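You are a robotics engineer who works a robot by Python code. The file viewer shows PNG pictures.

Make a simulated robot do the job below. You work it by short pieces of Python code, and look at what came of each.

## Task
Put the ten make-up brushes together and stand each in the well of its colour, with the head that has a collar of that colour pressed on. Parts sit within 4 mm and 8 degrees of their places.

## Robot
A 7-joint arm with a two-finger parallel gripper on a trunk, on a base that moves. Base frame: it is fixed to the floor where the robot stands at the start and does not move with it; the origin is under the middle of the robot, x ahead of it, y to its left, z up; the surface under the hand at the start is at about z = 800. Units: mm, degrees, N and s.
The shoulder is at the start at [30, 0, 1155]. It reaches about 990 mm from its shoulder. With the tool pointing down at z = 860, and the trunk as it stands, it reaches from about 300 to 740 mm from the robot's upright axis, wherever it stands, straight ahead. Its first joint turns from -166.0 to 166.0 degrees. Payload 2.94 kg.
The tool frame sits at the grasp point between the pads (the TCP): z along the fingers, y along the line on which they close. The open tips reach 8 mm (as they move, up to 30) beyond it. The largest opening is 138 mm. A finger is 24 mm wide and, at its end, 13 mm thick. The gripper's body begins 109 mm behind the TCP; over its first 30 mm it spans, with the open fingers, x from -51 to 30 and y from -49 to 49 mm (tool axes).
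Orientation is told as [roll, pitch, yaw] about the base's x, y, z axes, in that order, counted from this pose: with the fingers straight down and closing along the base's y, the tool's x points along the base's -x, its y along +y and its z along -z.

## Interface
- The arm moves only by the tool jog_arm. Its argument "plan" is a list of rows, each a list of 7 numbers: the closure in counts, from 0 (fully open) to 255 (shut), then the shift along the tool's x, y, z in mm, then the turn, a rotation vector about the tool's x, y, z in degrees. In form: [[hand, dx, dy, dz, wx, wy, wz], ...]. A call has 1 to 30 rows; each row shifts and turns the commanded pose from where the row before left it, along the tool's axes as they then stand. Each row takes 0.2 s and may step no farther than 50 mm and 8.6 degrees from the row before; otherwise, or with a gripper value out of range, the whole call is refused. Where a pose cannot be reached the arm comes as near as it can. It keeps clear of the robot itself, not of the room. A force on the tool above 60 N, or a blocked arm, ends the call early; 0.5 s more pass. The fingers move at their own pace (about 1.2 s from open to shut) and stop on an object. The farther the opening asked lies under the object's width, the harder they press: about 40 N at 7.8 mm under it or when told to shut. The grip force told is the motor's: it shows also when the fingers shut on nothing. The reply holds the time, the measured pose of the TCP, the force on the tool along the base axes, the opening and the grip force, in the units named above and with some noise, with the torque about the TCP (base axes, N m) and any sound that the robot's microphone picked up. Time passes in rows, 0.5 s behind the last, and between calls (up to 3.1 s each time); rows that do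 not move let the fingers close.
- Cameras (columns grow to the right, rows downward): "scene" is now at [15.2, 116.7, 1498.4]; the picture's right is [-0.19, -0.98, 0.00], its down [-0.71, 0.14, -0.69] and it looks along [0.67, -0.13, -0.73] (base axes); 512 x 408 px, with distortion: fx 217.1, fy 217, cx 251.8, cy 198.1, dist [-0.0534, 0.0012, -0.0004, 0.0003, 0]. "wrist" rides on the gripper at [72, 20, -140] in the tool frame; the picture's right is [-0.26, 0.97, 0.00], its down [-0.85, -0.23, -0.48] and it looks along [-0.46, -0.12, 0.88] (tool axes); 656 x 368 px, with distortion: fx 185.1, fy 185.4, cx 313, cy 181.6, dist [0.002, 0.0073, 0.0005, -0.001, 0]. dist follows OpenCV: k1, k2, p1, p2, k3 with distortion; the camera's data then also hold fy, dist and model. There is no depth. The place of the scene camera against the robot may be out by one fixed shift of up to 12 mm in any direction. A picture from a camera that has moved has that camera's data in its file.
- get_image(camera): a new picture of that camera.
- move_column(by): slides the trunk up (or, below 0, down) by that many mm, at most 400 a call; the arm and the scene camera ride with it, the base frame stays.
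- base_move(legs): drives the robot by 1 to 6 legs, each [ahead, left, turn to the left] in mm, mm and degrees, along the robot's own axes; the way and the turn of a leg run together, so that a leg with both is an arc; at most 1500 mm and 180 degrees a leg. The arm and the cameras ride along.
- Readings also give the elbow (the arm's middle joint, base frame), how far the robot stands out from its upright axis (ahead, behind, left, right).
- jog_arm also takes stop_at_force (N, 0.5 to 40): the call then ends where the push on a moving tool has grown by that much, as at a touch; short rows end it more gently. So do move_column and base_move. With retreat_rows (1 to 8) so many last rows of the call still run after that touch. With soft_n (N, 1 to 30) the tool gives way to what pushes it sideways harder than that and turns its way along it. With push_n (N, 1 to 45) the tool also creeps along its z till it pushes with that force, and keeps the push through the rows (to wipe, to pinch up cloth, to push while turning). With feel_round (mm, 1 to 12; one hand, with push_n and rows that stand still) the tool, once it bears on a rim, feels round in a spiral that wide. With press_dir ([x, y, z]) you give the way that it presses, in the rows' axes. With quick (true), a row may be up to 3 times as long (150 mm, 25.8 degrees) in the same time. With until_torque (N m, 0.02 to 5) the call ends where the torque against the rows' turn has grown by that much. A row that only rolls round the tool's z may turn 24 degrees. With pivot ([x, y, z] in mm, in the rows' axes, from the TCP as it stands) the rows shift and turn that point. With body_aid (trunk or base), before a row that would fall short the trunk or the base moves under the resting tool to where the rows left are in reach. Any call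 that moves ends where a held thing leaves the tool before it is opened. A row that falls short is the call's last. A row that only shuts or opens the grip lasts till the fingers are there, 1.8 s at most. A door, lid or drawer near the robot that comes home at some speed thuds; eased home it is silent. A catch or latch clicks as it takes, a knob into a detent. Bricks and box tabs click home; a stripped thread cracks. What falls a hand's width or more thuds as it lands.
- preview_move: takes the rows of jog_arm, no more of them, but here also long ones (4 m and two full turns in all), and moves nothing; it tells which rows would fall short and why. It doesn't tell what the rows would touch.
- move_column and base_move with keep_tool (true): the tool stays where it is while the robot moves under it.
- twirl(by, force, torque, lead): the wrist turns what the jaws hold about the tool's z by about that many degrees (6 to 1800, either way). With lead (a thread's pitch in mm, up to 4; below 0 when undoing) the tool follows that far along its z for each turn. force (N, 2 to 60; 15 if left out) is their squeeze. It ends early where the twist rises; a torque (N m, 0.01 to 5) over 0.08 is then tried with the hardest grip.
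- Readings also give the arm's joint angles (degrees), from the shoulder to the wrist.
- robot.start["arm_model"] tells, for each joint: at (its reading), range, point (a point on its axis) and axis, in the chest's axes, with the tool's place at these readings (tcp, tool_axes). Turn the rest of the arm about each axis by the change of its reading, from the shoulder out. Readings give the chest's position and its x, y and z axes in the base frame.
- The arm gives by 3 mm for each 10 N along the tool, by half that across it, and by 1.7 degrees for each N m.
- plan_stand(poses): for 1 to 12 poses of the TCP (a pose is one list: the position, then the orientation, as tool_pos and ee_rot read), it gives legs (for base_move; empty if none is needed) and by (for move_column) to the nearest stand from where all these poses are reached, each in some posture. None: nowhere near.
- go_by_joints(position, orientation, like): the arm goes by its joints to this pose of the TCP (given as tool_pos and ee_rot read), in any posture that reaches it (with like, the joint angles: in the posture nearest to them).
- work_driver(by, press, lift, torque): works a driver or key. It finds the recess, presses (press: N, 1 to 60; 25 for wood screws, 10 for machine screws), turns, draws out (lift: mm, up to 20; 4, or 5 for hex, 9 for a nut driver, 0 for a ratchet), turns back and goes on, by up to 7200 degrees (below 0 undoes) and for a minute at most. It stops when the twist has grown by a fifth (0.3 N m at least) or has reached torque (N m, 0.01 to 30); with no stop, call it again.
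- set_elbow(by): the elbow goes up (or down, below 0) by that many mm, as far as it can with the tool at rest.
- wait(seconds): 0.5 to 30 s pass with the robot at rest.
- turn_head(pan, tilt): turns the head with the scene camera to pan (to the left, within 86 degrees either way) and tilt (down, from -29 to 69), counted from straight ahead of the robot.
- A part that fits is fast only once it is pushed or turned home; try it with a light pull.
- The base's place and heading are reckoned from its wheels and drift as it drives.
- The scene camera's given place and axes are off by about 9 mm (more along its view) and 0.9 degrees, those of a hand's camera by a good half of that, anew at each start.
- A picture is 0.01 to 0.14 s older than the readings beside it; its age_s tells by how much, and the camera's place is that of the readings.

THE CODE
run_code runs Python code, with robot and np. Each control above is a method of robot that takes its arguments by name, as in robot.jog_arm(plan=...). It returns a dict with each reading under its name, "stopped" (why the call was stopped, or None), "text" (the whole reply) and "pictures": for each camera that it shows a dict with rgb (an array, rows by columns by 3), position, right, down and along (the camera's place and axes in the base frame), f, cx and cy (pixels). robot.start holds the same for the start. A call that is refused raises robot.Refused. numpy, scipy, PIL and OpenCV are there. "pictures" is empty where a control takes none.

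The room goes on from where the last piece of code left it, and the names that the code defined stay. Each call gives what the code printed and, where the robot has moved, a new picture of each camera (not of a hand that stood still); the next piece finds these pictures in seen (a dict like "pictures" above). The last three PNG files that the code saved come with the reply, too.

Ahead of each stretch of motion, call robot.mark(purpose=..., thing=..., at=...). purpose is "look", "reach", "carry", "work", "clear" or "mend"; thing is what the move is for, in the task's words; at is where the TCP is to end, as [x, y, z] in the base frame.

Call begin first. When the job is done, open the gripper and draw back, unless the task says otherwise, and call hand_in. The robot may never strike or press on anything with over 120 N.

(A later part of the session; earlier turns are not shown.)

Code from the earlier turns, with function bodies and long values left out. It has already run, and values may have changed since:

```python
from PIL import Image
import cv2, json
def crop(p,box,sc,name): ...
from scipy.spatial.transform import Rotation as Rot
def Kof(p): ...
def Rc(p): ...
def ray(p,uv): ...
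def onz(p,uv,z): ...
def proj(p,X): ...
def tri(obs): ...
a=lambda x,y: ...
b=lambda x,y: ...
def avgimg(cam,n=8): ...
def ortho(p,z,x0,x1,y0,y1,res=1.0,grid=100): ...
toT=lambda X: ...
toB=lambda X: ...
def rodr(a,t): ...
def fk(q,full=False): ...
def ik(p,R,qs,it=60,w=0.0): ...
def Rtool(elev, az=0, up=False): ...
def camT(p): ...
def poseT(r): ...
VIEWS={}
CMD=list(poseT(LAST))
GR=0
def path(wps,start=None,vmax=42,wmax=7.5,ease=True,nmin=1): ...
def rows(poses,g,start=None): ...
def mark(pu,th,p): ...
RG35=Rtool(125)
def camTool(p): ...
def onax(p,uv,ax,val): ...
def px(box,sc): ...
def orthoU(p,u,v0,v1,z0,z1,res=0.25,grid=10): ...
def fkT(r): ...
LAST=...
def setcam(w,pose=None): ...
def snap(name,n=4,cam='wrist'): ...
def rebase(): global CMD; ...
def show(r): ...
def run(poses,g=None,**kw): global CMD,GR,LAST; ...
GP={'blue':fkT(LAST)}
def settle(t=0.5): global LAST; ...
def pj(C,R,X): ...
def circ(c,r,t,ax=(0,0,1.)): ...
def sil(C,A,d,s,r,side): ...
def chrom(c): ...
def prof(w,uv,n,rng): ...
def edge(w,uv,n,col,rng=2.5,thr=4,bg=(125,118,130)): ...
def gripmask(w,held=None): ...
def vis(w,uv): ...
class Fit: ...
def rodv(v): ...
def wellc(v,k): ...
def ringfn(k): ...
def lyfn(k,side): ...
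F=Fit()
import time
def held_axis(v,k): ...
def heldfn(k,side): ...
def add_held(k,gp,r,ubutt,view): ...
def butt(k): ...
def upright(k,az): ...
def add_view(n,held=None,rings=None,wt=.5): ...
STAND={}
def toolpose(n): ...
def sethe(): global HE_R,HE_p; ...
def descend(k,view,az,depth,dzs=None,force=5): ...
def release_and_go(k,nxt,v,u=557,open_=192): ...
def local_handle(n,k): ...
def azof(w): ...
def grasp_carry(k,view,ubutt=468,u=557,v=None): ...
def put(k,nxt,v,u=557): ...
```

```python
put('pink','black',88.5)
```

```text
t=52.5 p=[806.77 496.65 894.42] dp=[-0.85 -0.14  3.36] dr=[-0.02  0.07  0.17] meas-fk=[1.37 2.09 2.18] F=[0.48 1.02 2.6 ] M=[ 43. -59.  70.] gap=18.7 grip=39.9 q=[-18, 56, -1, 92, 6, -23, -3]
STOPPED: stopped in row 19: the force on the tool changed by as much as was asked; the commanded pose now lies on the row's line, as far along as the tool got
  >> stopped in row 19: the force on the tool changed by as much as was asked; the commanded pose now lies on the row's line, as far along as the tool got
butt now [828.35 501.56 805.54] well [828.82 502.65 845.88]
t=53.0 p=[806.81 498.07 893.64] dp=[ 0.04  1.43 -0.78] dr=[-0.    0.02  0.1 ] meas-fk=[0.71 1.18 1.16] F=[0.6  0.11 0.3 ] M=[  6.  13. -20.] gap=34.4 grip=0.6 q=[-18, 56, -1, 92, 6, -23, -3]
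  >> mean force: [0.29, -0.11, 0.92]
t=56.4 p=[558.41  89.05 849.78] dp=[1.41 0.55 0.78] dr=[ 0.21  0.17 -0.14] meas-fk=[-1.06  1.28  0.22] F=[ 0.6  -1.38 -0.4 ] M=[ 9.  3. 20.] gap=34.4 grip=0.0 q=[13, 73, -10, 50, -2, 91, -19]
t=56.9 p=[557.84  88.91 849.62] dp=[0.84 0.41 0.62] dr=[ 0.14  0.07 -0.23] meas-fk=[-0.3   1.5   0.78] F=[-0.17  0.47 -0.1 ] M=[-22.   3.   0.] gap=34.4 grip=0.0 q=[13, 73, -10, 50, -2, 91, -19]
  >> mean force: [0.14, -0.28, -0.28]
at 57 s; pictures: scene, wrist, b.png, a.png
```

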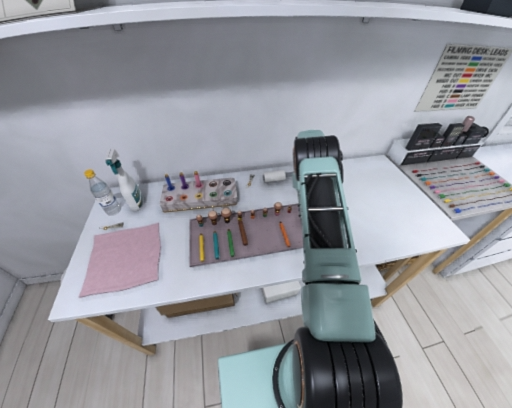

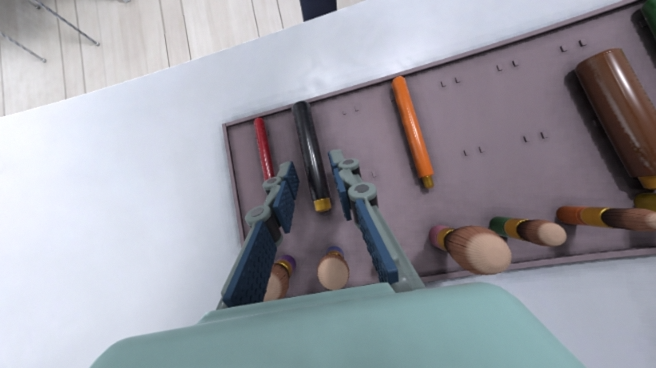

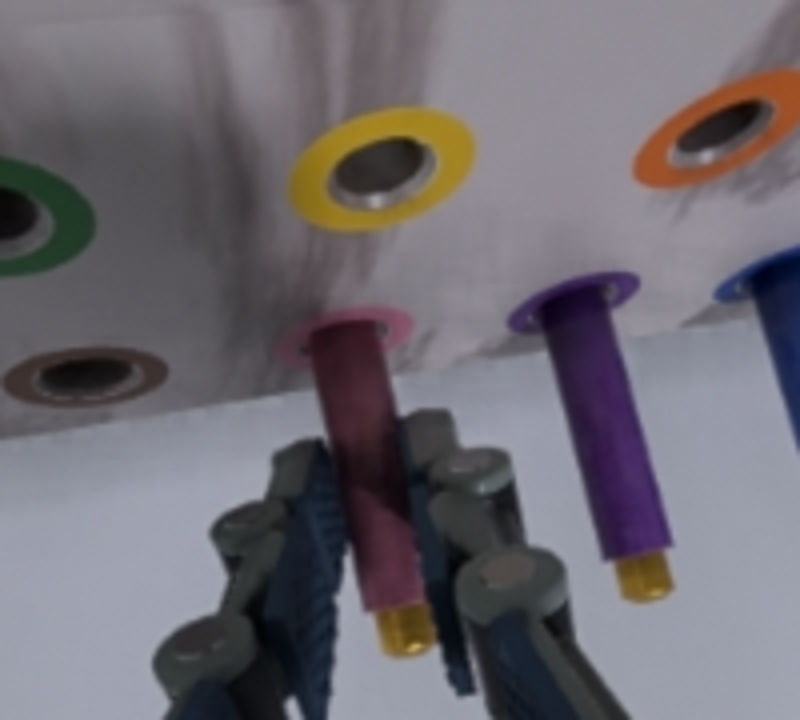

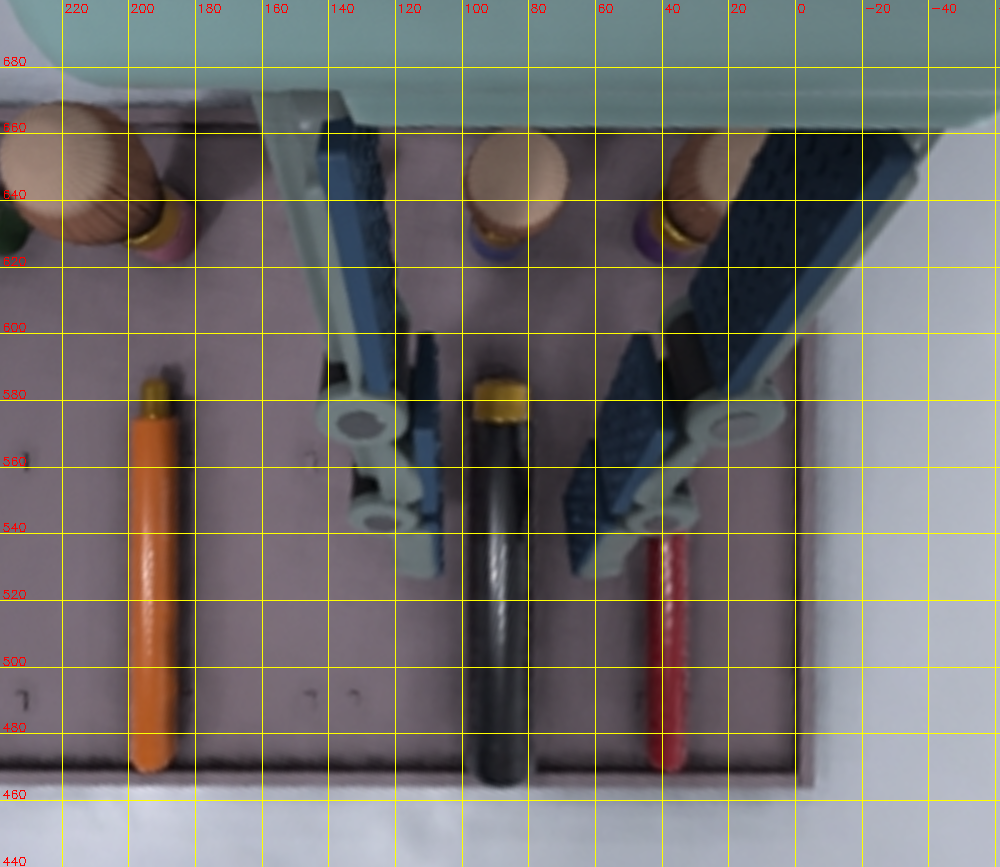

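```python
grasp_carry('black','Pblack',v=88.8)
```

```text
t=58.1 p=[555.02  89.45 838.04] dp=[-1.98  0.65 -0.16] dr=[-0.08  0.15  0.14] meas-fk=[-0.37  0.13  0.26] F=[ 0.54 -0.02  0.4 ] M=[41.  4. 10.] gap=34.4 grip=0.1 q=[13, 73, -10, 51, -2, 89, -19]
t=58.8 p=[556.35  90.02 838.62] dp=[-0.65  1.22  0.42] dr=[-0.19 -0.04  0.18] meas-fk=[-1.34  0.33 -0.52] F=[ 0.03 -0.09  0.9 ] M=[ 24.  51. -30.] gap=20.5 grip=39.6 q=[13, 73, -10, 51, -2, 89, -19]
  >> mean force: [-0.37, -0.11, 0.05]
t=62.4 p=[799.83 376.79 945.47] dp=[ 0.18  0.04 -1.76] dr=[ 0.16  0.31 -0.05] meas-fk=[-0.68  1.37  1.63] F=[-0.27  0.75 -0.7 ] M=[ -6. -13.  20.] gap=20.5 grip=39.9 q=[-1, 47, 9, 101, 11, -23, -15]
t=62.9 p=[799.48 376.86 945.17] dp=[-0.17  0.11 -2.06] dr=[ 0.17  0.4  -0.03] meas-fk=[-0.26  1.11  1.83] F=[ 0.04 -0.41 -1.1 ] M=[ 27.  42. -40.] gap=20.5 grip=40.3 q=[-1, 47, 9, 101, 11, -22, -15]
  >> mean force: [0.51, 0.23, -0.81]
(173, 0.14) (32, 0.17) [ 0.65  0.4   0.87  0.05 -0.05  0.  ] [-0.16  0.33  0.07 -0.01  9.76]
butt [822.13 379.17 857.57] dir [ 0.33  0.11 57.3 ] well [822.21 378.94 845.88]
at 63 s; pictures: scene, wrist, a.png
```

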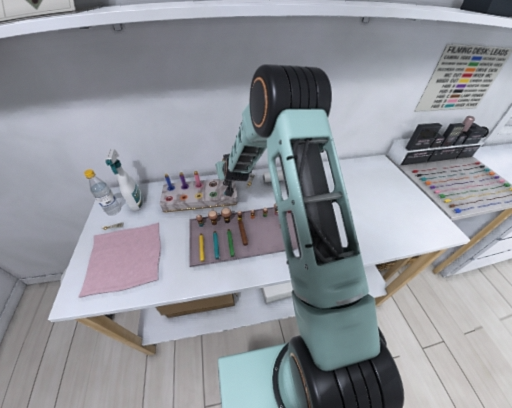

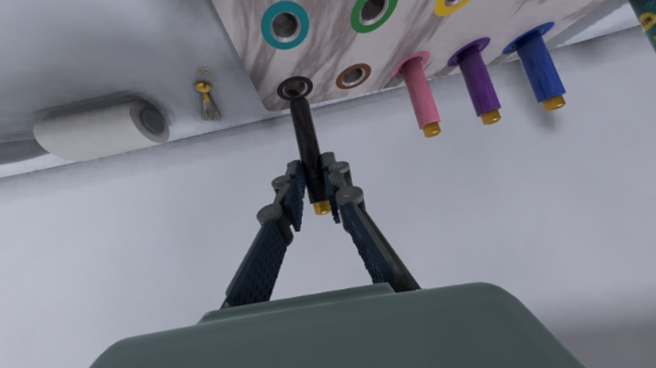

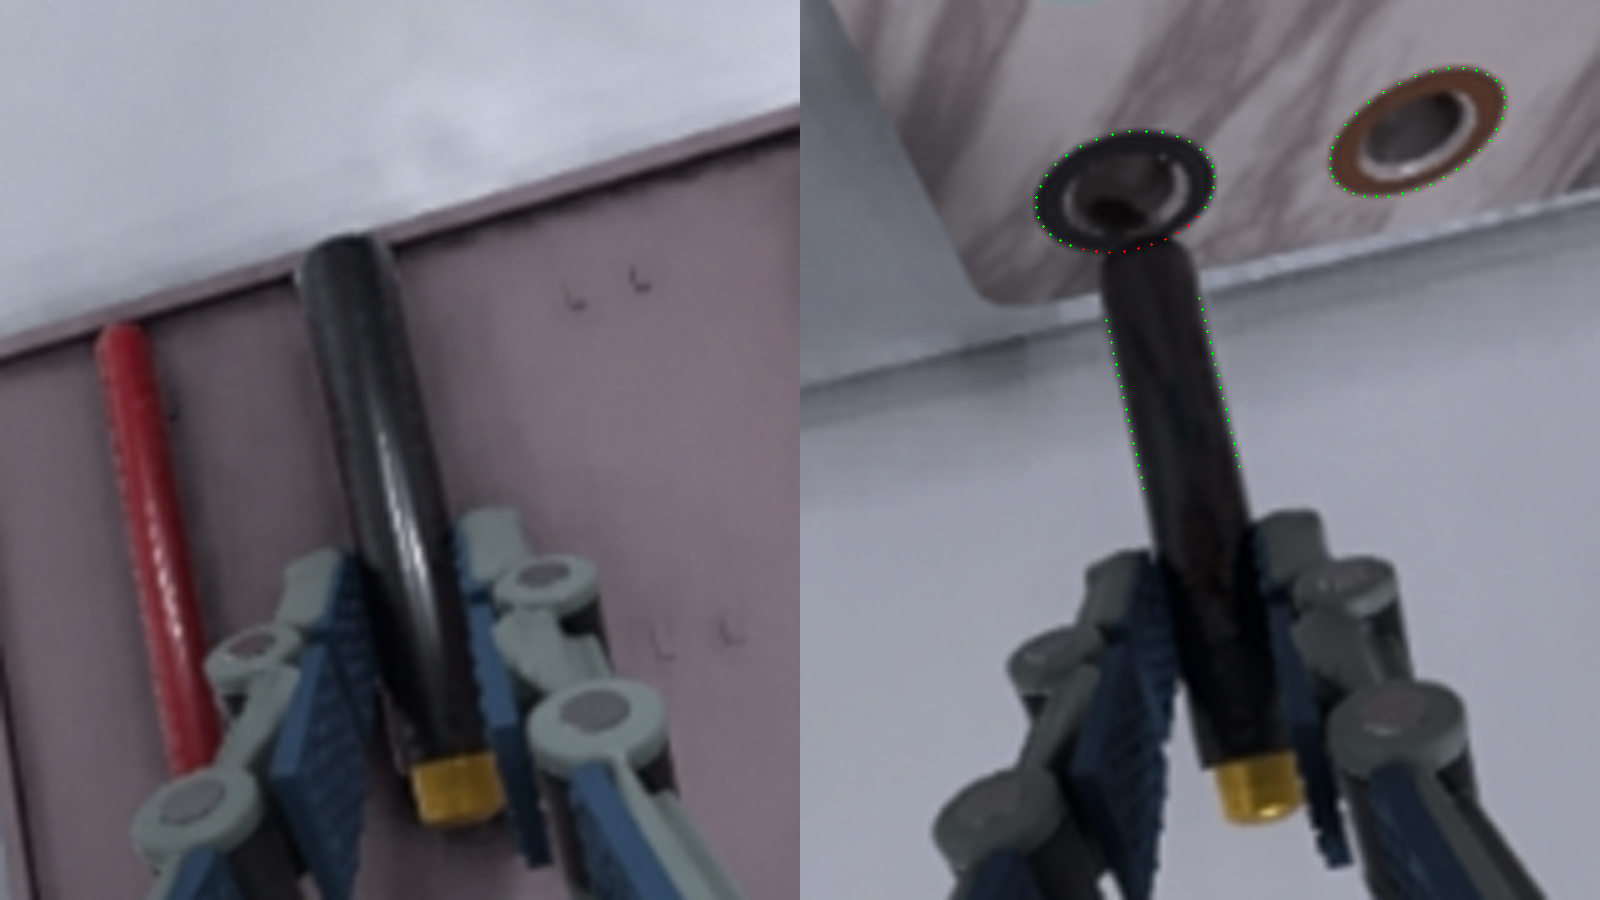

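```python
F.solve(rngs=(2,1.5));sethe();print(F.rms)
for k in F.v:
    if k[:2] not in('h_','e_'): print(k,F.v[k],F.sd[k])
def vcam(n):
    w=dict(VIEWS[n]);C,R=F.cam(F.v,n);w['position']=C;w['right'],w['down'],w['along']=R.T;return w
def sideview(n,c,z0=800,z1=880,hw=26,res=.2):
    """picture warped onto the upright plane through c that faces the camera"""
    w=vcam(n);d=w['position'][:2]-c;d/=np.linalg.norm(d);e=np.array([-d[1],d[0]])
    Z,S=np.meshgrid(np.arange(z1,z0,-res),np.arange(-hw,hw,res),indexing='ij')
    uv=proj(w,np.c_[c[0]+S.ravel()*e[0],c[1]+S.ravel()*e[1],Z.ravel()]).reshape(*Z.shape,2).astype(np.float32)
    im=cv2.remap(w['rgb'],uv[...,0],uv[...,1],cv2.INTER_CUBIC)
    for z in range(int(z0),int(z1),10): i=int((z1-z)/res)-1;im[i,::5]=(255,255,0);cv2.putText(im,str(z),(0,i-2),0,.35,(255,255,0),1)
    for s_ in(-20,-10,0,10,20): im[::5,int((s_+hw)/res)]=(255,255,0)
    el=np.degrees(np.arctan2(w['position'][2]-840,np.linalg.norm(w['position'][:2]-c)));cv2.putText(im,f'{n} {el:.0f}',(60,12),0,.45,(255,0,0),1)
    return im
HN=['purple','blue','red','pink','green','orange','yellow','black','brown','teal']
HP={k:np.array([631.,37.5+52*i]) for i,k in enumerate(HN)}
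L=[('black','Gpink'),('black','W4'),('brown','W4'),('teal','W2'),('yellow','Gpurple'),('orange','Gblack'),('green','Gblack'),('pink','Gblack'),('red','W4'),('blue','W4'),('purple','W4'),('pink','W2')]
ims=[sideview(n,HP[k],790,900) for k,n in L]
Image.fromarray(np.vstack([np.hstack(ims[:6]),np.hstack(ims[6:])])).save('a.png')
```

```text
{'W1': (540, 0.2), 'W6': (321, 0.17), 'W2': (268, 0.24), 'W3': (270, 0.19), 'W4': (266, 0.2), 'W5': (238, 0.2), 'T:W6': (32, 0.15), 'W7': (187, 0.13), 'W8': (222, 0.13), 'T:Hpurple': (31, 0.41), 'Hpurple': (268, 0.11), 'Ipurple': (272, 0.12), 'T:Hpink': (32, 0.16), 'Hpink': (278, 0.1), 'Ipink': (289, 0.14), 'T:Hblack': (32, 0.12), 'Hblack': (173, 0.14)}
he [-0.96 -1.04  0.01 -0.06 -0.07 -0.16] [1.18 0.39 1.08 0.08 0.08 0.07]
zt [844.96] [1.55]
zf [805.79] [0.87]
w_teal [756.56 382.03  16.49] [0.87 0.49 0.07]
w_green [759.94 443.99  15.99] [0.86 0.4  0.07]
w_yellow [763.32 505.94  15.55] [0.86 0.37 0.07]
w_orange [766.67 567.97  15.03] [0.87 0.42 0.07]
w_red [770.04 629.91  14.4 ] [0.9  0.57 0.08]
w_black [822.53 378.36  18.96] [0.99 0.52 0.09]
w_brown [825.93 440.34  18.48] [0.99 0.42 0.09]
w_pink [829.35 502.25  18.1 ] [1.   0.38 0.1 ]
w_purple [832.64 564.23  17.27] [1.04 0.43 0.11]
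w_blue [835.94 626.15  16.8 ] [1.09 0.58 0.11]
g_blue [ 0.09 -0.28 -0.05  0.01  7.69] [0.26 0.37 0.6  0.3  0.22]
g_purple [ 0.02 -0.07 -0.02  0.01  7.81] [0.26 0.37 0.6  0.3  0.25]
g_pink [ 0.01 -0.08 -0.    0.    8.88] [0.26 0.36 0.6  0.3  0.21]
g_black [-0.09  0.19  0.04 -0.    9.76] [0.26 0.36 0.6  0.3  0.21]
at 63 s; pictures: a.png
```

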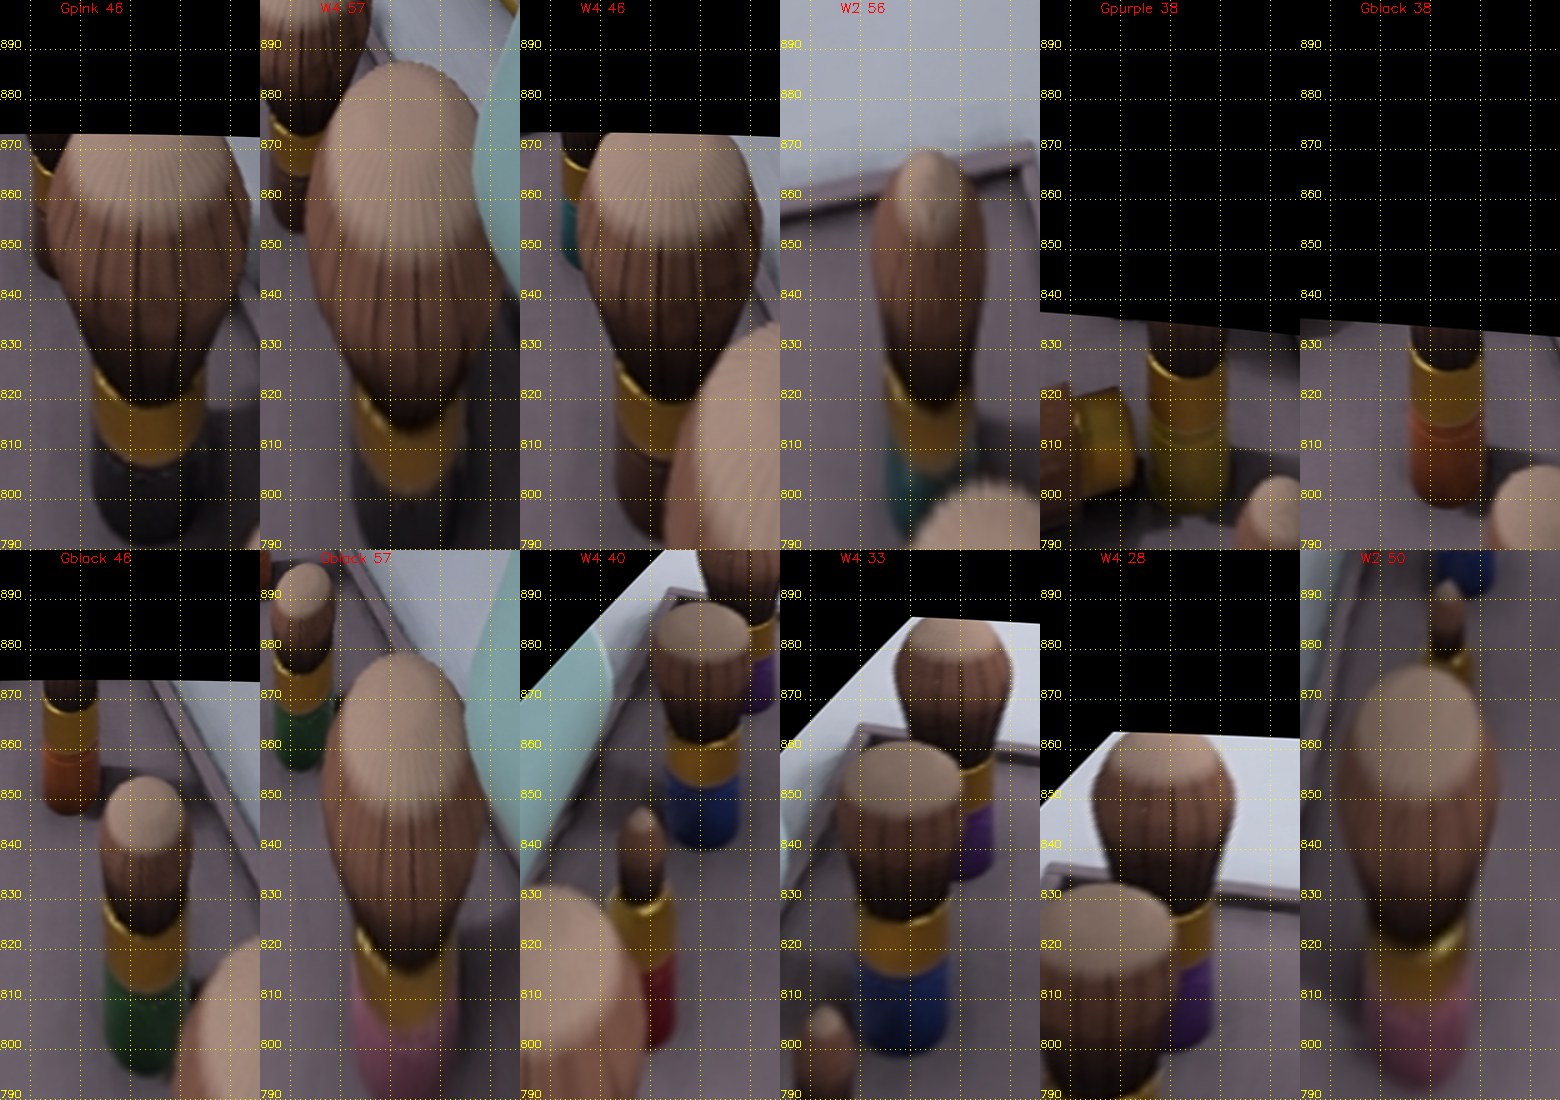

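```python
BULB=dict(black=(872,20,856),brown=(869,18.5,855),pink=(866,16.5,852),purple=(863,14.5,850),blue=(855,12.5,850),teal=(866,11.5,848),green=(849,9,843),orange=(851,7.5,843),yellow=(854,8.5,845),red=(847,5,839))
RF=dict(black=11.3,brown=10.8,pink=10.3,purple=9.8,blue=9.3,teal=8.8,green=8.3,yellow=7.8,orange=7.3,red=6.8)
def headprof(k,z):
    t,R,zm=BULB[k];r0=RF[k];return np.interp(z,[805.7,831.5,832,zm-8,zm,t-6,t,t+.1],[r0,r0,r0-1,(R*3+r0)/4,R,R*.85,R*.6,0],left=0,right=0)
def occl(C,X,own,heads,pos):
    out=np.zeros(len(X),bool);zs=np.arange(808,874,2.)
    t=(zs[None,:]-X[:,2:3])/(C[2]-X[:,2:3]);Q=X[:,None,:2]+t[...,None]*(C[:2]-X[:,:2])[:,None,:]
    for k in heads:
        pr=headprof(k,zs);m=(t>0)&(pr>0)
        if k==own: m=m&(zs>835)
        out|=(m&(np.linalg.norm(Q-pos[k],axis=2)<pr+(.3 if k==own else 2))).any(1)
    return out
_det=Fit.detect
def detect2(s,rng):
    _det(s,rng)
    for q in s.prims:
        if 'occ' in q:
            C,R=s.cam(s.v,q['view']);q['ok']&=~q['occ'](s.v,C,q['fn'](s.v,C)[0])
Fit.detect=detect2
UP=np.array([0,0,1.])
def hsil(k,side,z0,z1,n=6):
    S=np.linspace(z0,z1,n)
    def f(v,C):
        h=v['c_'+k];A=np.r_[h[:2],v['zf'][0]];return sil(C,A,UP,S,h[2],side),A+np.outer(S,UP)
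    return f
def harc(k,which):
    def f(v,C):
        h=v['c_'+k];z=v['zf'][0]+v['hz'][which];a0=np.arctan2(C[1]-h[1],C[0]-h[0])+np.linspace(-1.05,1.05,9)
        rr=h[2]-(0.6 if which==1 else 0)
        X=np.c_[h[0]+rr*np.cos(a0),h[1]+rr*np.sin(a0),np.full(9,z)];return X,X+[0,0,3 if which==0 else -3]
    return f
ONTRAY=list(HN)
def add_heads(f,n,ks=None,wt=.3):
    w=VIEWS[n]
    if 'mask' not in w: w['mask']=gripmask(w)
    C,R=f.cam(f.v,n);present=list(ONTRAY)
    for k in (ks or present):
        X=np.r_[f.v['c_'+k][:2],820][None];uv=pj(C,R,X)[0];Y=((X-C)@R)[0]
        el=np.degrees(np.arctan2(C[2]-820,np.linalg.norm(C[:2]-X[0,:2])))
        if Y[2]<30 or not(8<uv[0]<648 and 5<uv[1]<360) or el>68: continue
        oc=(lambda k:lambda v,C,X:occl(C,X,k,present,{j:v['c_'+j][:2] for j in present}))(k)
        for sd in(-1,1):
            f.add(n,hsil(k,sd,17,24,5),'gold',wt=wt);f.prims[-1]['occ']=oc
            if k not in('black','brown'): f.add(n,hsil(k,sd,3,13,6),k,wt=wt);f.prims[-1]['occ']=oc
        if k not in('yellow','orange'): f.add(n,harc(k,0),'gold',wt=wt,bg=k);f.prims[-1]['occ']=oc
        f.add(n,harc(k,1),'gold',wt=wt,bg=(50,35,32));f.prims[-1]['occ']=oc
F.par('hz',[15,26],2)
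for k in HN: F.par('c_'+k,np.r_[HP[k]+[.8,0],RF[k]-.3],[5,5,.7])
for n in ('W9','Ppink','Pblack','Gpurple','Gpink','Gblack'):
    VIEWS[n]['mask']=gripmask(VIEWS[n]);F.par('e_'+n,np.zeros(6),[.7,.7,.7,.1,.1,.1])
for n,ks in dict(W9=['red','purple','orange','pink','green'],Ppink=['red','orange','pink','green','teal','yellow'],Pblack=['red','orange'],Gpurple=['red','orange','pink','green'],Gpink=['red','orange','green','teal','yellow'],Gblack=['red','orange']).items():
    for k in ks:
        for sd in(-1,1): F.add(n,lyfn(k,sd),k,wt=.15)
for n in('W1','W2','W3','W4','W5','W9','Ppink','Pblack','Gpurple','Gpink','Gblack'): add_heads(F,n,[k for k in HN if not(n=='W1' and k=='yellow')],wt=.2)
t0=time.time();F.solve(rngs=(2.5,2,1.5));sethe();print(time.time()-t0,F.rms)
for k in F.v:
    if k[:2] in('c_','he','zt','hz','zf'): print(k,F.v[k],F.sd[k])
F.draw('Gpink',(60,200,656,345),3,'a.png')
F.draw('Gblack',(230,170,656,300),4,'c.png')
put('black',None,0)
```

```text
40.51622152328491 {'W1': (663, 0.22), 'W6': (320, 0.17), 'W2': (352, 0.28), 'W3': (381, 0.24), 'W4': (387, 0.24), 'W5': (355, 0.24), 'T:W6': (32, 0.15), 'W7': (187, 0.13), 'W8': (222, 0.13), 'T:Hpurple': (31, 0.32), 'Hpurple': (268, 0.11), 'Ipurple': (272, 0.12), 'T:Hpink': (32, 0.19), 'Hpink': (278, 0.1), 'Ipink': (289, 0.14), 'T:Hblack': (32, 0.17), 'Hblack': (173, 0.15), 'W9': (245, 0.29), 'Ppink': (276, 0.2), 'Pblack': (140, 0.33), 'Gpurple': (204, 0.27), 'Gpink': (233, 0.3), 'Gblack': (146, 0.5)}
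he [ 0.04 -1.02  0.2  -0.09 -0.08 -0.17] [0.9  0.33 0.67 0.06 0.07 0.06]
zt [844.04] [1.14]
zf [806.09] [0.6]
hz [15.37 25.47] [0.4  0.36]
c_purple [631.75  36.87   9.67] [1.16 0.84 0.53]
c_blue [632.18  88.84   9.35] [1.04 0.66 0.2 ]
c_red [632.65 138.83   6.53] [1.06 0.68 0.26]
c_pink [632.57 192.64  10.19] [1.1  0.51 0.34]
c_green [632.95 244.6    8.38] [1.03 0.44 0.19]
c_orange [633.14 296.9    7.31] [1.03 0.52 0.14]
c_yellow [633.45 348.76   7.82] [1.03 0.53 0.16]
c_black [633.49 400.57  11.14] [1.05 0.59 0.31]
c_brown [633.91 452.61  10.72] [1.14 0.69 0.47]
c_teal [633.93 505.     8.69] [1.15 0.78 0.46]
t=67.9 p=[799.41 375.18 893.85] dp=[ 0.28 -1.44  6.31] dr=[-0.02 -0.19 -0.15] meas-fk=[0.58 0.95 0.55] F=[ 0.44  0.26 -0.2 ] M=[-19.  -7.  20.] gap=20.5 grip=38.9 q=[0, 54, 9, 99, 9, -28, -14]
STOPPED: stopped in row 21: the force on the tool changed by as much as was asked; the commanded pose now lies on the row's line, as far along as the tool got
  >> stopped in row 21: the force on the tool changed by as much as was asked; the commanded pose now lies on the row's line, as far along as the tool got
butt now [822.18 377.22 805.56] well [822.15 378.37 844.04]
at 68 s; pictures: scene, wrist, a.png, c.png, b.png
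```

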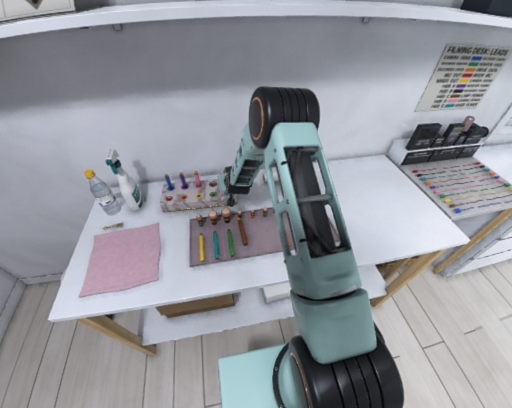

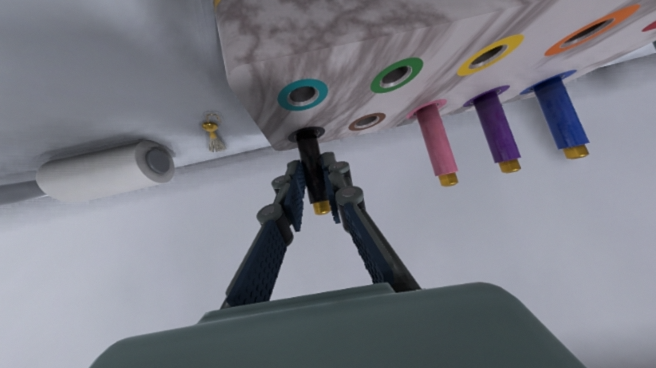

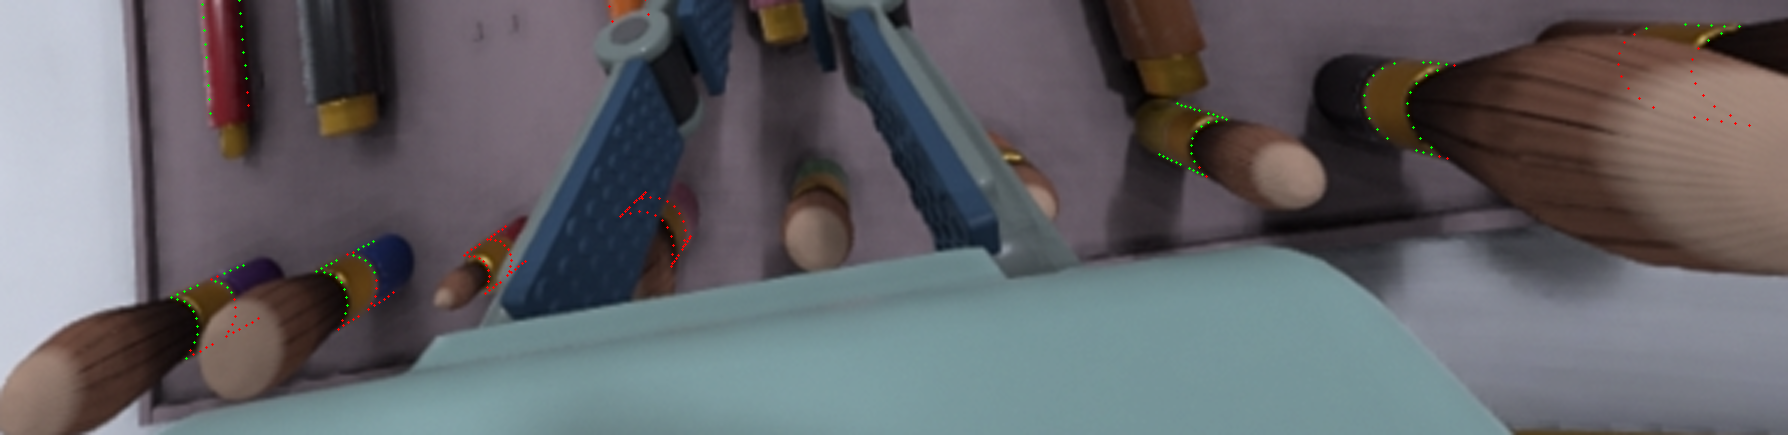

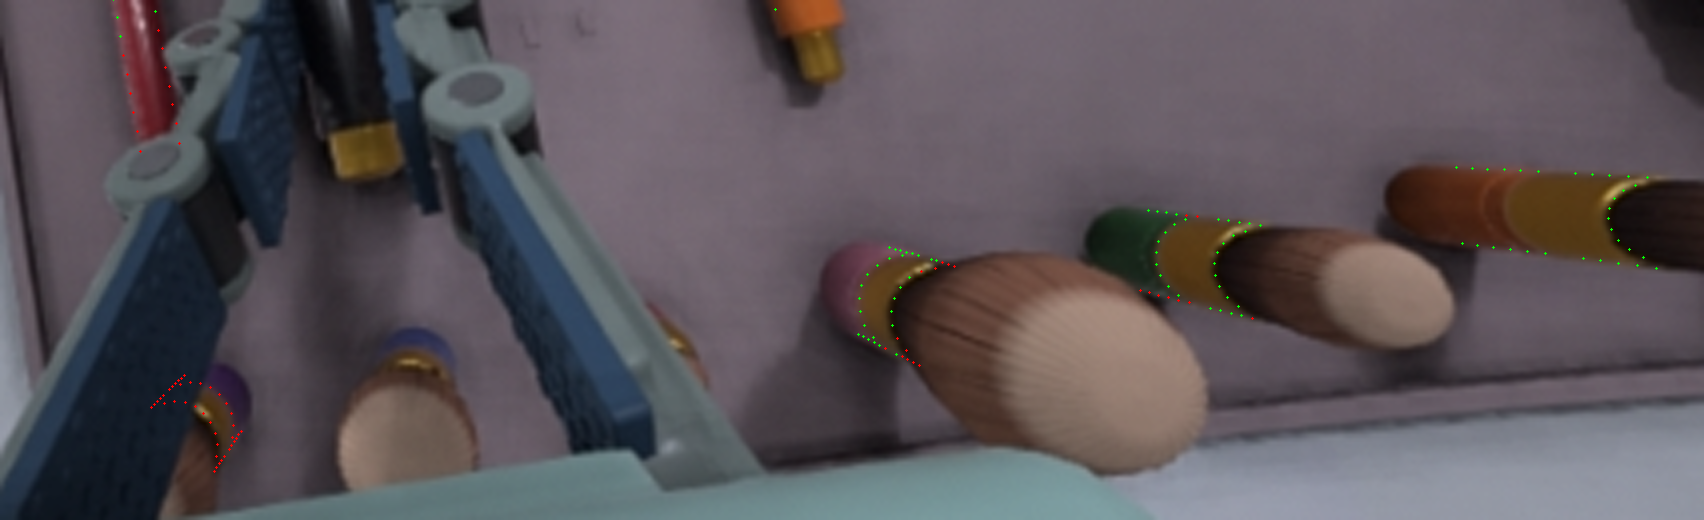

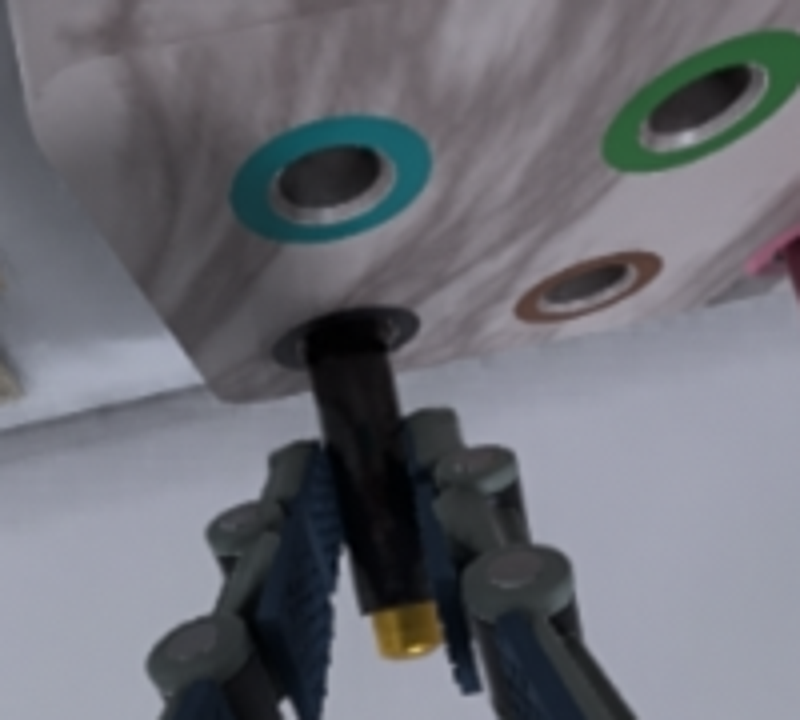

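```python
EH=40
def headgrasp(k,az,c=None):
    c=F.v['c_'+k][:2] if c is None else c;R=Rtool(EH,az);f=np.array([np.cos(np.radians(az)),np.sin(np.radians(az)),0])
    return np.r_[c,835.6]-24.0*f,R
def to_head_path(k,az,open_):
    p,R=CMD;az0=np.degrees(np.arctan2(R[1,2],R[0,2]));tp,Rg=headgrasp(k,az);pre=tp-45*Rg[:,2]
    a_=p-42*R[:,2]+[0,0,4];zc=max(a_[2]+4,930)
    m1=np.array([.5*a_[0]+.5*pre[0],.55*a_[1]+.45*pre[1],zc]);m2=np.array([pre[0]+4,.04*a_[1]+.96*pre[1],915.])
    return path([(a_,R),(m1,Rtool(EH,(az0+az)/2)),(m2,Rg),(pre,Rg)]),tp
rebase();pl,tp=to_head_path('black',3,185)
print(robot.preview_move(plan=rows(pl+path([headgrasp('black',3)],start=list(pl[-1])),185))['text'])
for p_,R_ in pl: print(p_)
```

```text
every row is in reach
[789.42 373.53 905.06]
[765.92 371.88 921.65]
[728.81 374.76 927.  ]
[688.26 380.8  929.7 ]
[645.91 386.69 929.12]
[598.96 393.36 923.27]
[578.16 396.72 911.77]
[575.46 397.41 882.36]
[575.1  397.51 864.53]
at 68 s; pictures: scene, wrist
```

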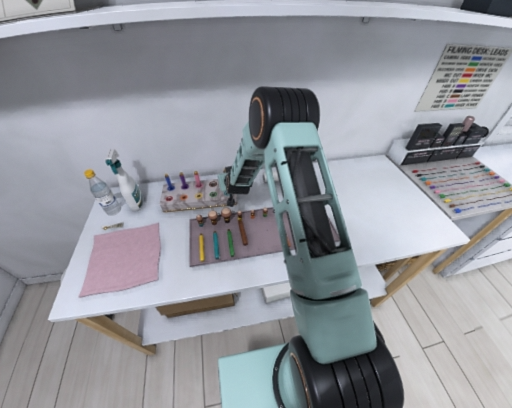

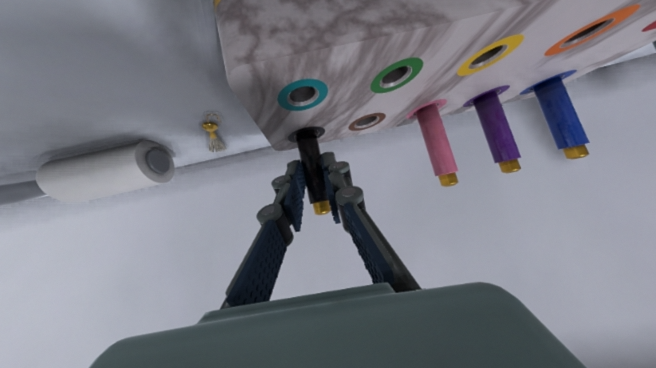

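```python
def release_to_head(what,k,az,open_=185):
    rebase();p,R=CMD
    mark('clear',what,p-42*R[:,2]);run([(p,R)],open_)
    pl,tp=to_head_path(k,az,open_);mark('reach',k+' head',tp);run(pl,open_);settle()
    n='A'+k;snap(n);return n
STAND['black']=(wellc(F.v,'black')-[0,0,38.5],UP,120,10)
n=release_to_head('black handle','black',3)
VIEWS[n]['mask']=gripmask(VIEWS[n]);F.par('e_'+n,np.zeros(6),[.7,.7,.7,.1,.1,.1]);add_heads(F,n)
F.solve(free=['e_'+n],rngs=(2.5,1.5));print(F.rms[n],F.v['e_'+n],F.sd['e_'+n])
F.draw(n,(120,60,520,260),4,'a.png');crop(snap('S',4,'scene'),(150,150,300,290),6,'b.png')
```

```text
t=68.5 p=[799.62 375.28 894.44] dp=[0.21 0.11 0.6 ] dr=[-0.05 -0.12  0.07] meas-fk=[ 0.05  0.83 -0.44] F=[-0.8   0.46  0.5 ] M=[-29.  21.   0.] gap=37.4 grip=0.2 q=[0, 54, 9, 99, 9, -28, -14]
  >> mean force: [0.17, -0.14, 0.43]
t=70.7 p=[575.31 398.82 863.65] dp=[ 0.21  1.31 -0.88] dr=[-0.02 -0.37  0.36] meas-fk=[ 0.64  0.9  -0.75] F=[ 0.52  0.93 -0.2 ] M=[-9. -3. 30.] gap=37.1 grip=0.1 q=[-8, 45, 11, 137, 17, -54, -9]
t=71.2 p=[575.23 398.93 863.66] dp=[ 0.13  1.42 -0.86] dr=[ 0.01 -0.26  0.39] meas-fk=[ 0.49  0.82 -0.66] F=[-0.67  0.08  0.7 ] M=[-16.  15.   0.] gap=37.1 grip=0.2 q=[-8, 45, 11, 137, 17, -54, -9]
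  >> mean force: [0.05, -0.03, -0.02]
(307, 0.33) [-0.98  0.14  0.34 -0.03  0.   -0.03] [0.3  0.2  0.21 0.05 0.1  0.06]
at 71 s; pictures: scene, wrist, a.png, b.png
```

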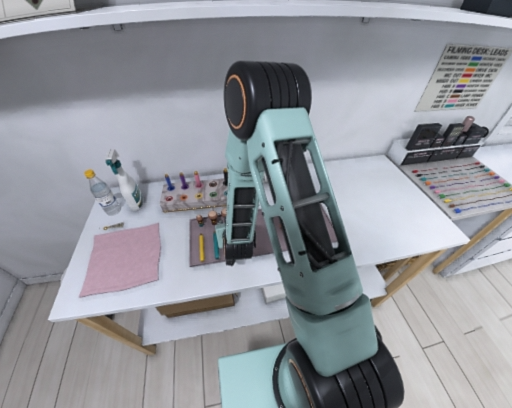

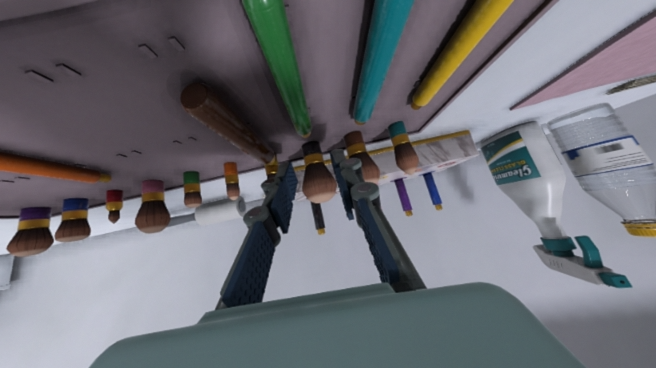

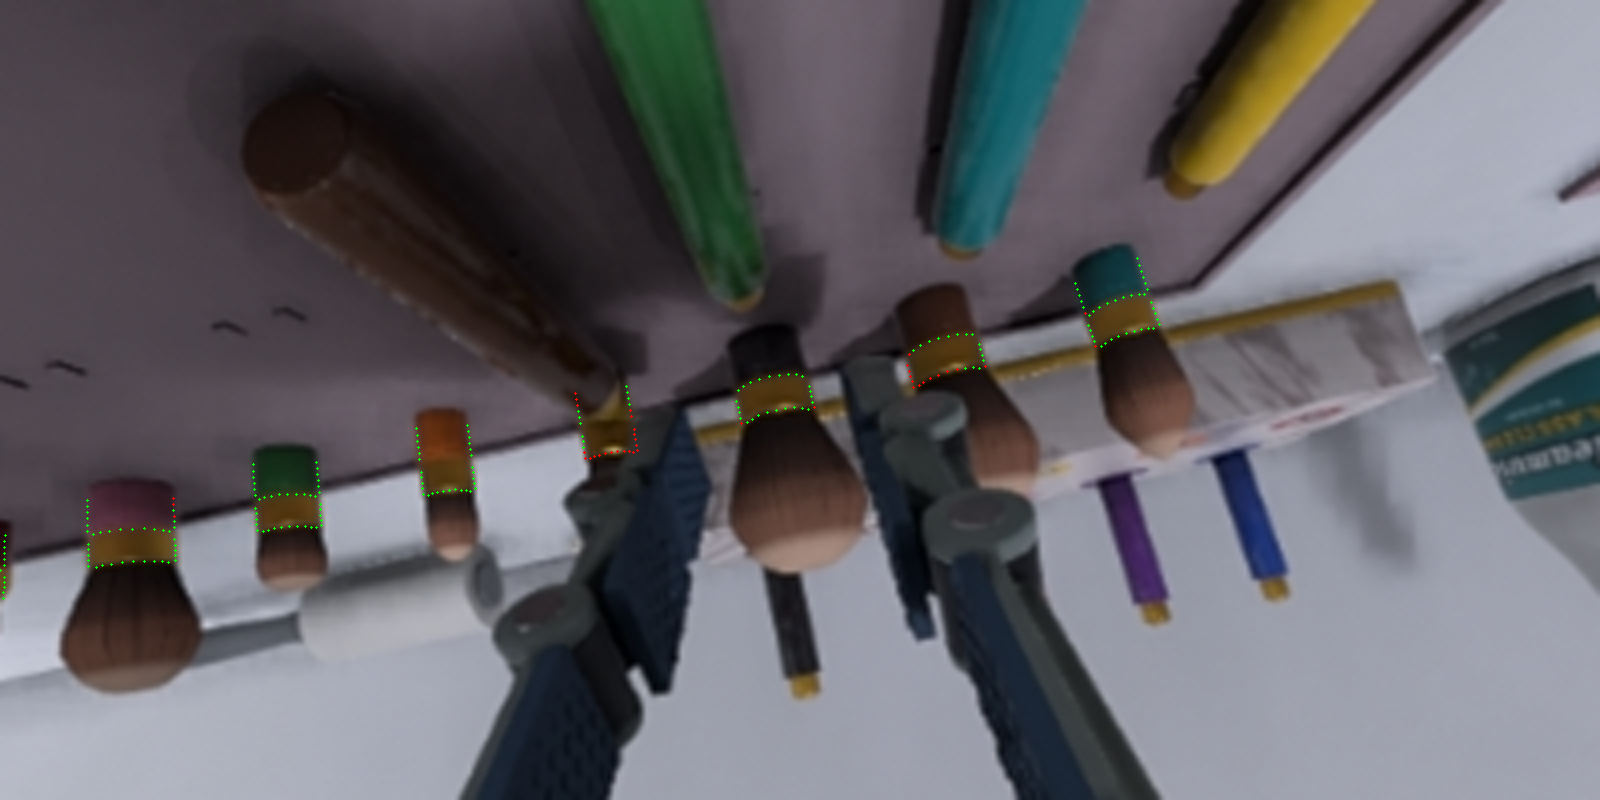

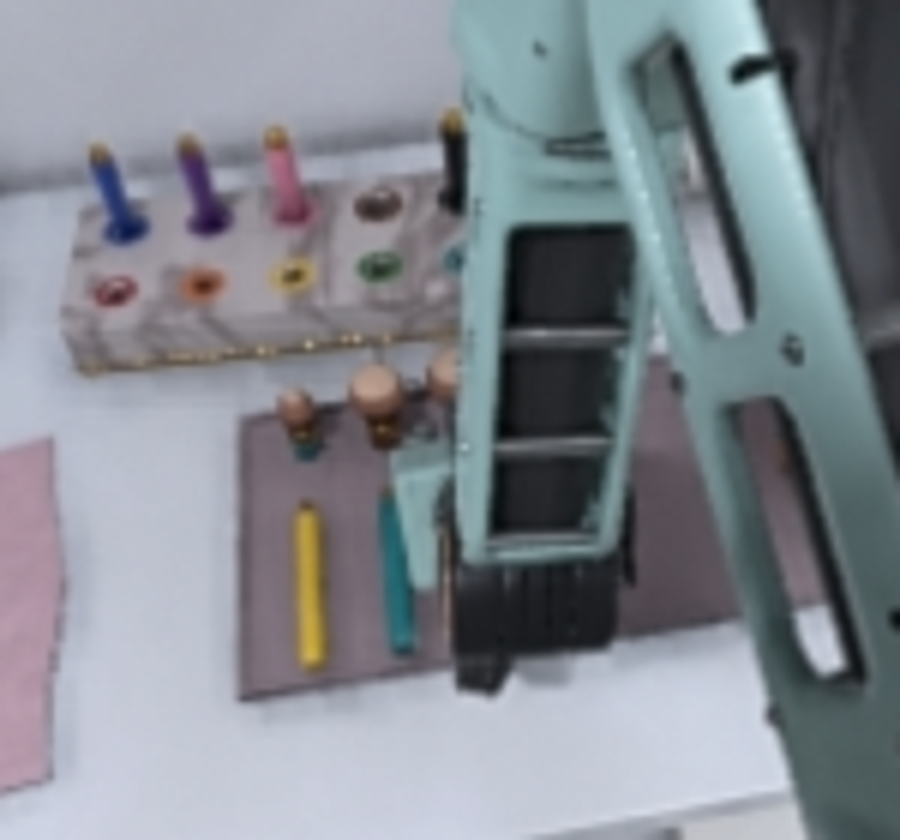

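```python
def approach_head(k,az,n,c=None,**kw):
    rebase();off=CMD[0]-toolpose(n)[0];tp,R=headgrasp(k,az,c)
    run(path([(tp+off*.7-12*R[:,2],R),(tp+off*.7,R)],vmax=14),GR,**kw)
    n='B'+k;snap(n);w=VIEWS[n];w['mask']=gripmask(w);F.par('e_'+n,np.zeros(6),[.7,.7,.7,.1,.1,.1]);add_heads(F,n)
    F.solve(free=['e_'+n],rngs=(2.5,1.5));print(F.rms[n],F.v['e_'+n])
    p,R=toolpose(n);print('head from tool',(np.r_[F.v['c_'+k][:2],806]-p)@Rot.from_euler('z',az,degrees=True).as_matrix())
approach_head('black',3,'Ablack',stop_at_force=3)
F.draw('Bblack',(220,110,420,250),7,'a.png');
```

```text
t=73.5 p=[609.06 397.5  835.08] dp=[-1.15 -1.72 -0.28] dr=[ 0.07  0.18 -0.1 ] meas-fk=[-0.15  0.71  0.12] F=[-0.11 -0.57 -0.2 ] M=[  3.  -9. -30.] gap=37.6 grip=0.0 q=[-7, 51, 10, 130, 16, -51, -10]
(223, 0.33) [-0.8   0.42  0.4  -0.   -0.   -0.01]
head from tool [ 25.33   1.33 -29.48]
at 73 s; pictures: scene, wrist, a.png
```

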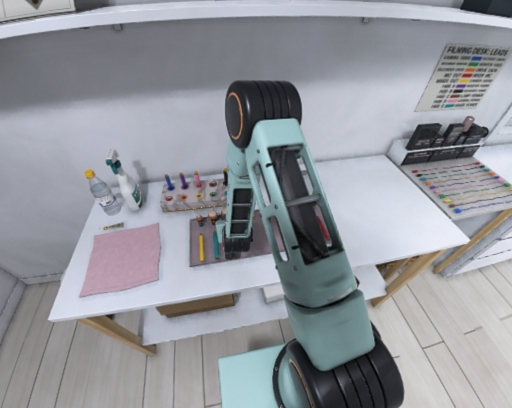

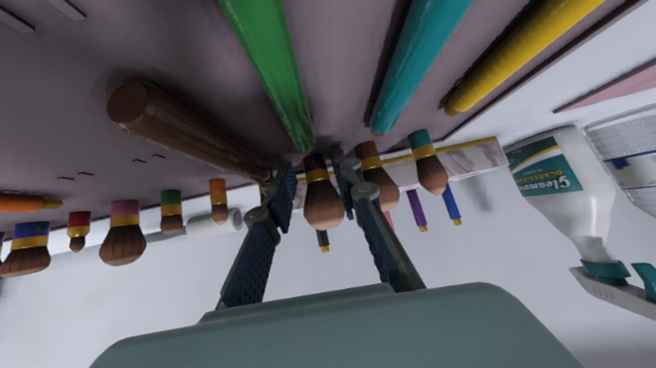

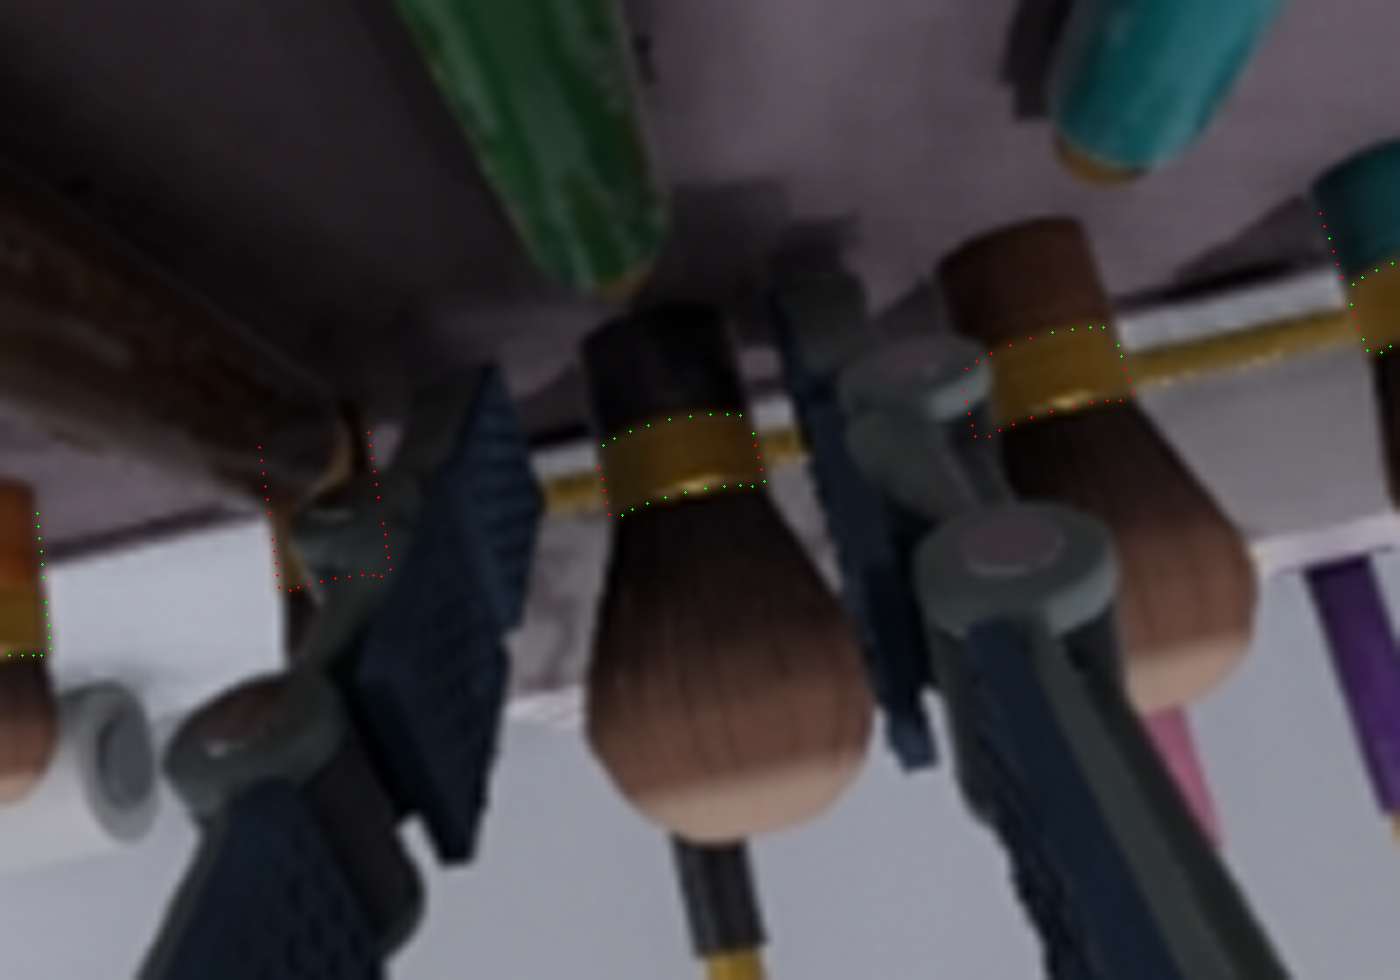

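```python
def close_head(k,az):
    rebase();n='B'+k;off=CMD[0]-toolpose(n)[0];tp,R=headgrasp(k,az);tp=tp+off;tp[2]=max(tp[2],835.2)
    d=tp-CMD[0]
    run([(tp,R),(tp,R)] if np.linalg.norm(d)>.8 else [tuple(CMD)],[GR+6,255] if np.linalg.norm(d)>.8 else 255)
    n='C'+k;snap(n);w=VIEWS[n];w['mask']=gripmask(w);F.par('e_'+n,np.zeros(6),[.7,.7,.7,.1,.1,.1]);add_heads(F,n,[j for j in ONTRAY if j!=k])
    F.solve(free=['e_'+n],rngs=(2.5,1.5));print(F.rms[n],F.v['e_'+n])
    p,R=toolpose(n);print('head from tool',(np.r_[F.v['c_'+k][:2],806]-p)@Rot.from_euler('z',az,degrees=True).as_matrix())
close_head('black',3)
im=np.hstack([cv2.resize(VIEWS[n]['rgb'][130:245,270:370],None,fx=8,fy=8,interpolation=cv2.INTER_CUBIC) for n in('Bblack','Cblack')]);Image.fromarray((255*(im/255.)**.7).astype(np.uint8)).save('a.png')
```

```text
t=74.4 p=[609.8  398.57 834.73] dp=[-0.52 -0.32 -0.47] dr=[ 0.02 -0.2  -0.09] meas-fk=[-0.39 -0.29 -0.13] F=[0.49 0.71 0.1 ] M=[19.  7. 10.] gap=23.2 grip=40.0 q=[-7, 51, 10, 130, 16, -52, -10]
(219, 0.36) [-0.31  0.12  0.86 -0.03 -0.01 -0.01]
head from tool [ 24.07   0.62 -29.59]
at 74 s; pictures: scene, wrist, a.png
```

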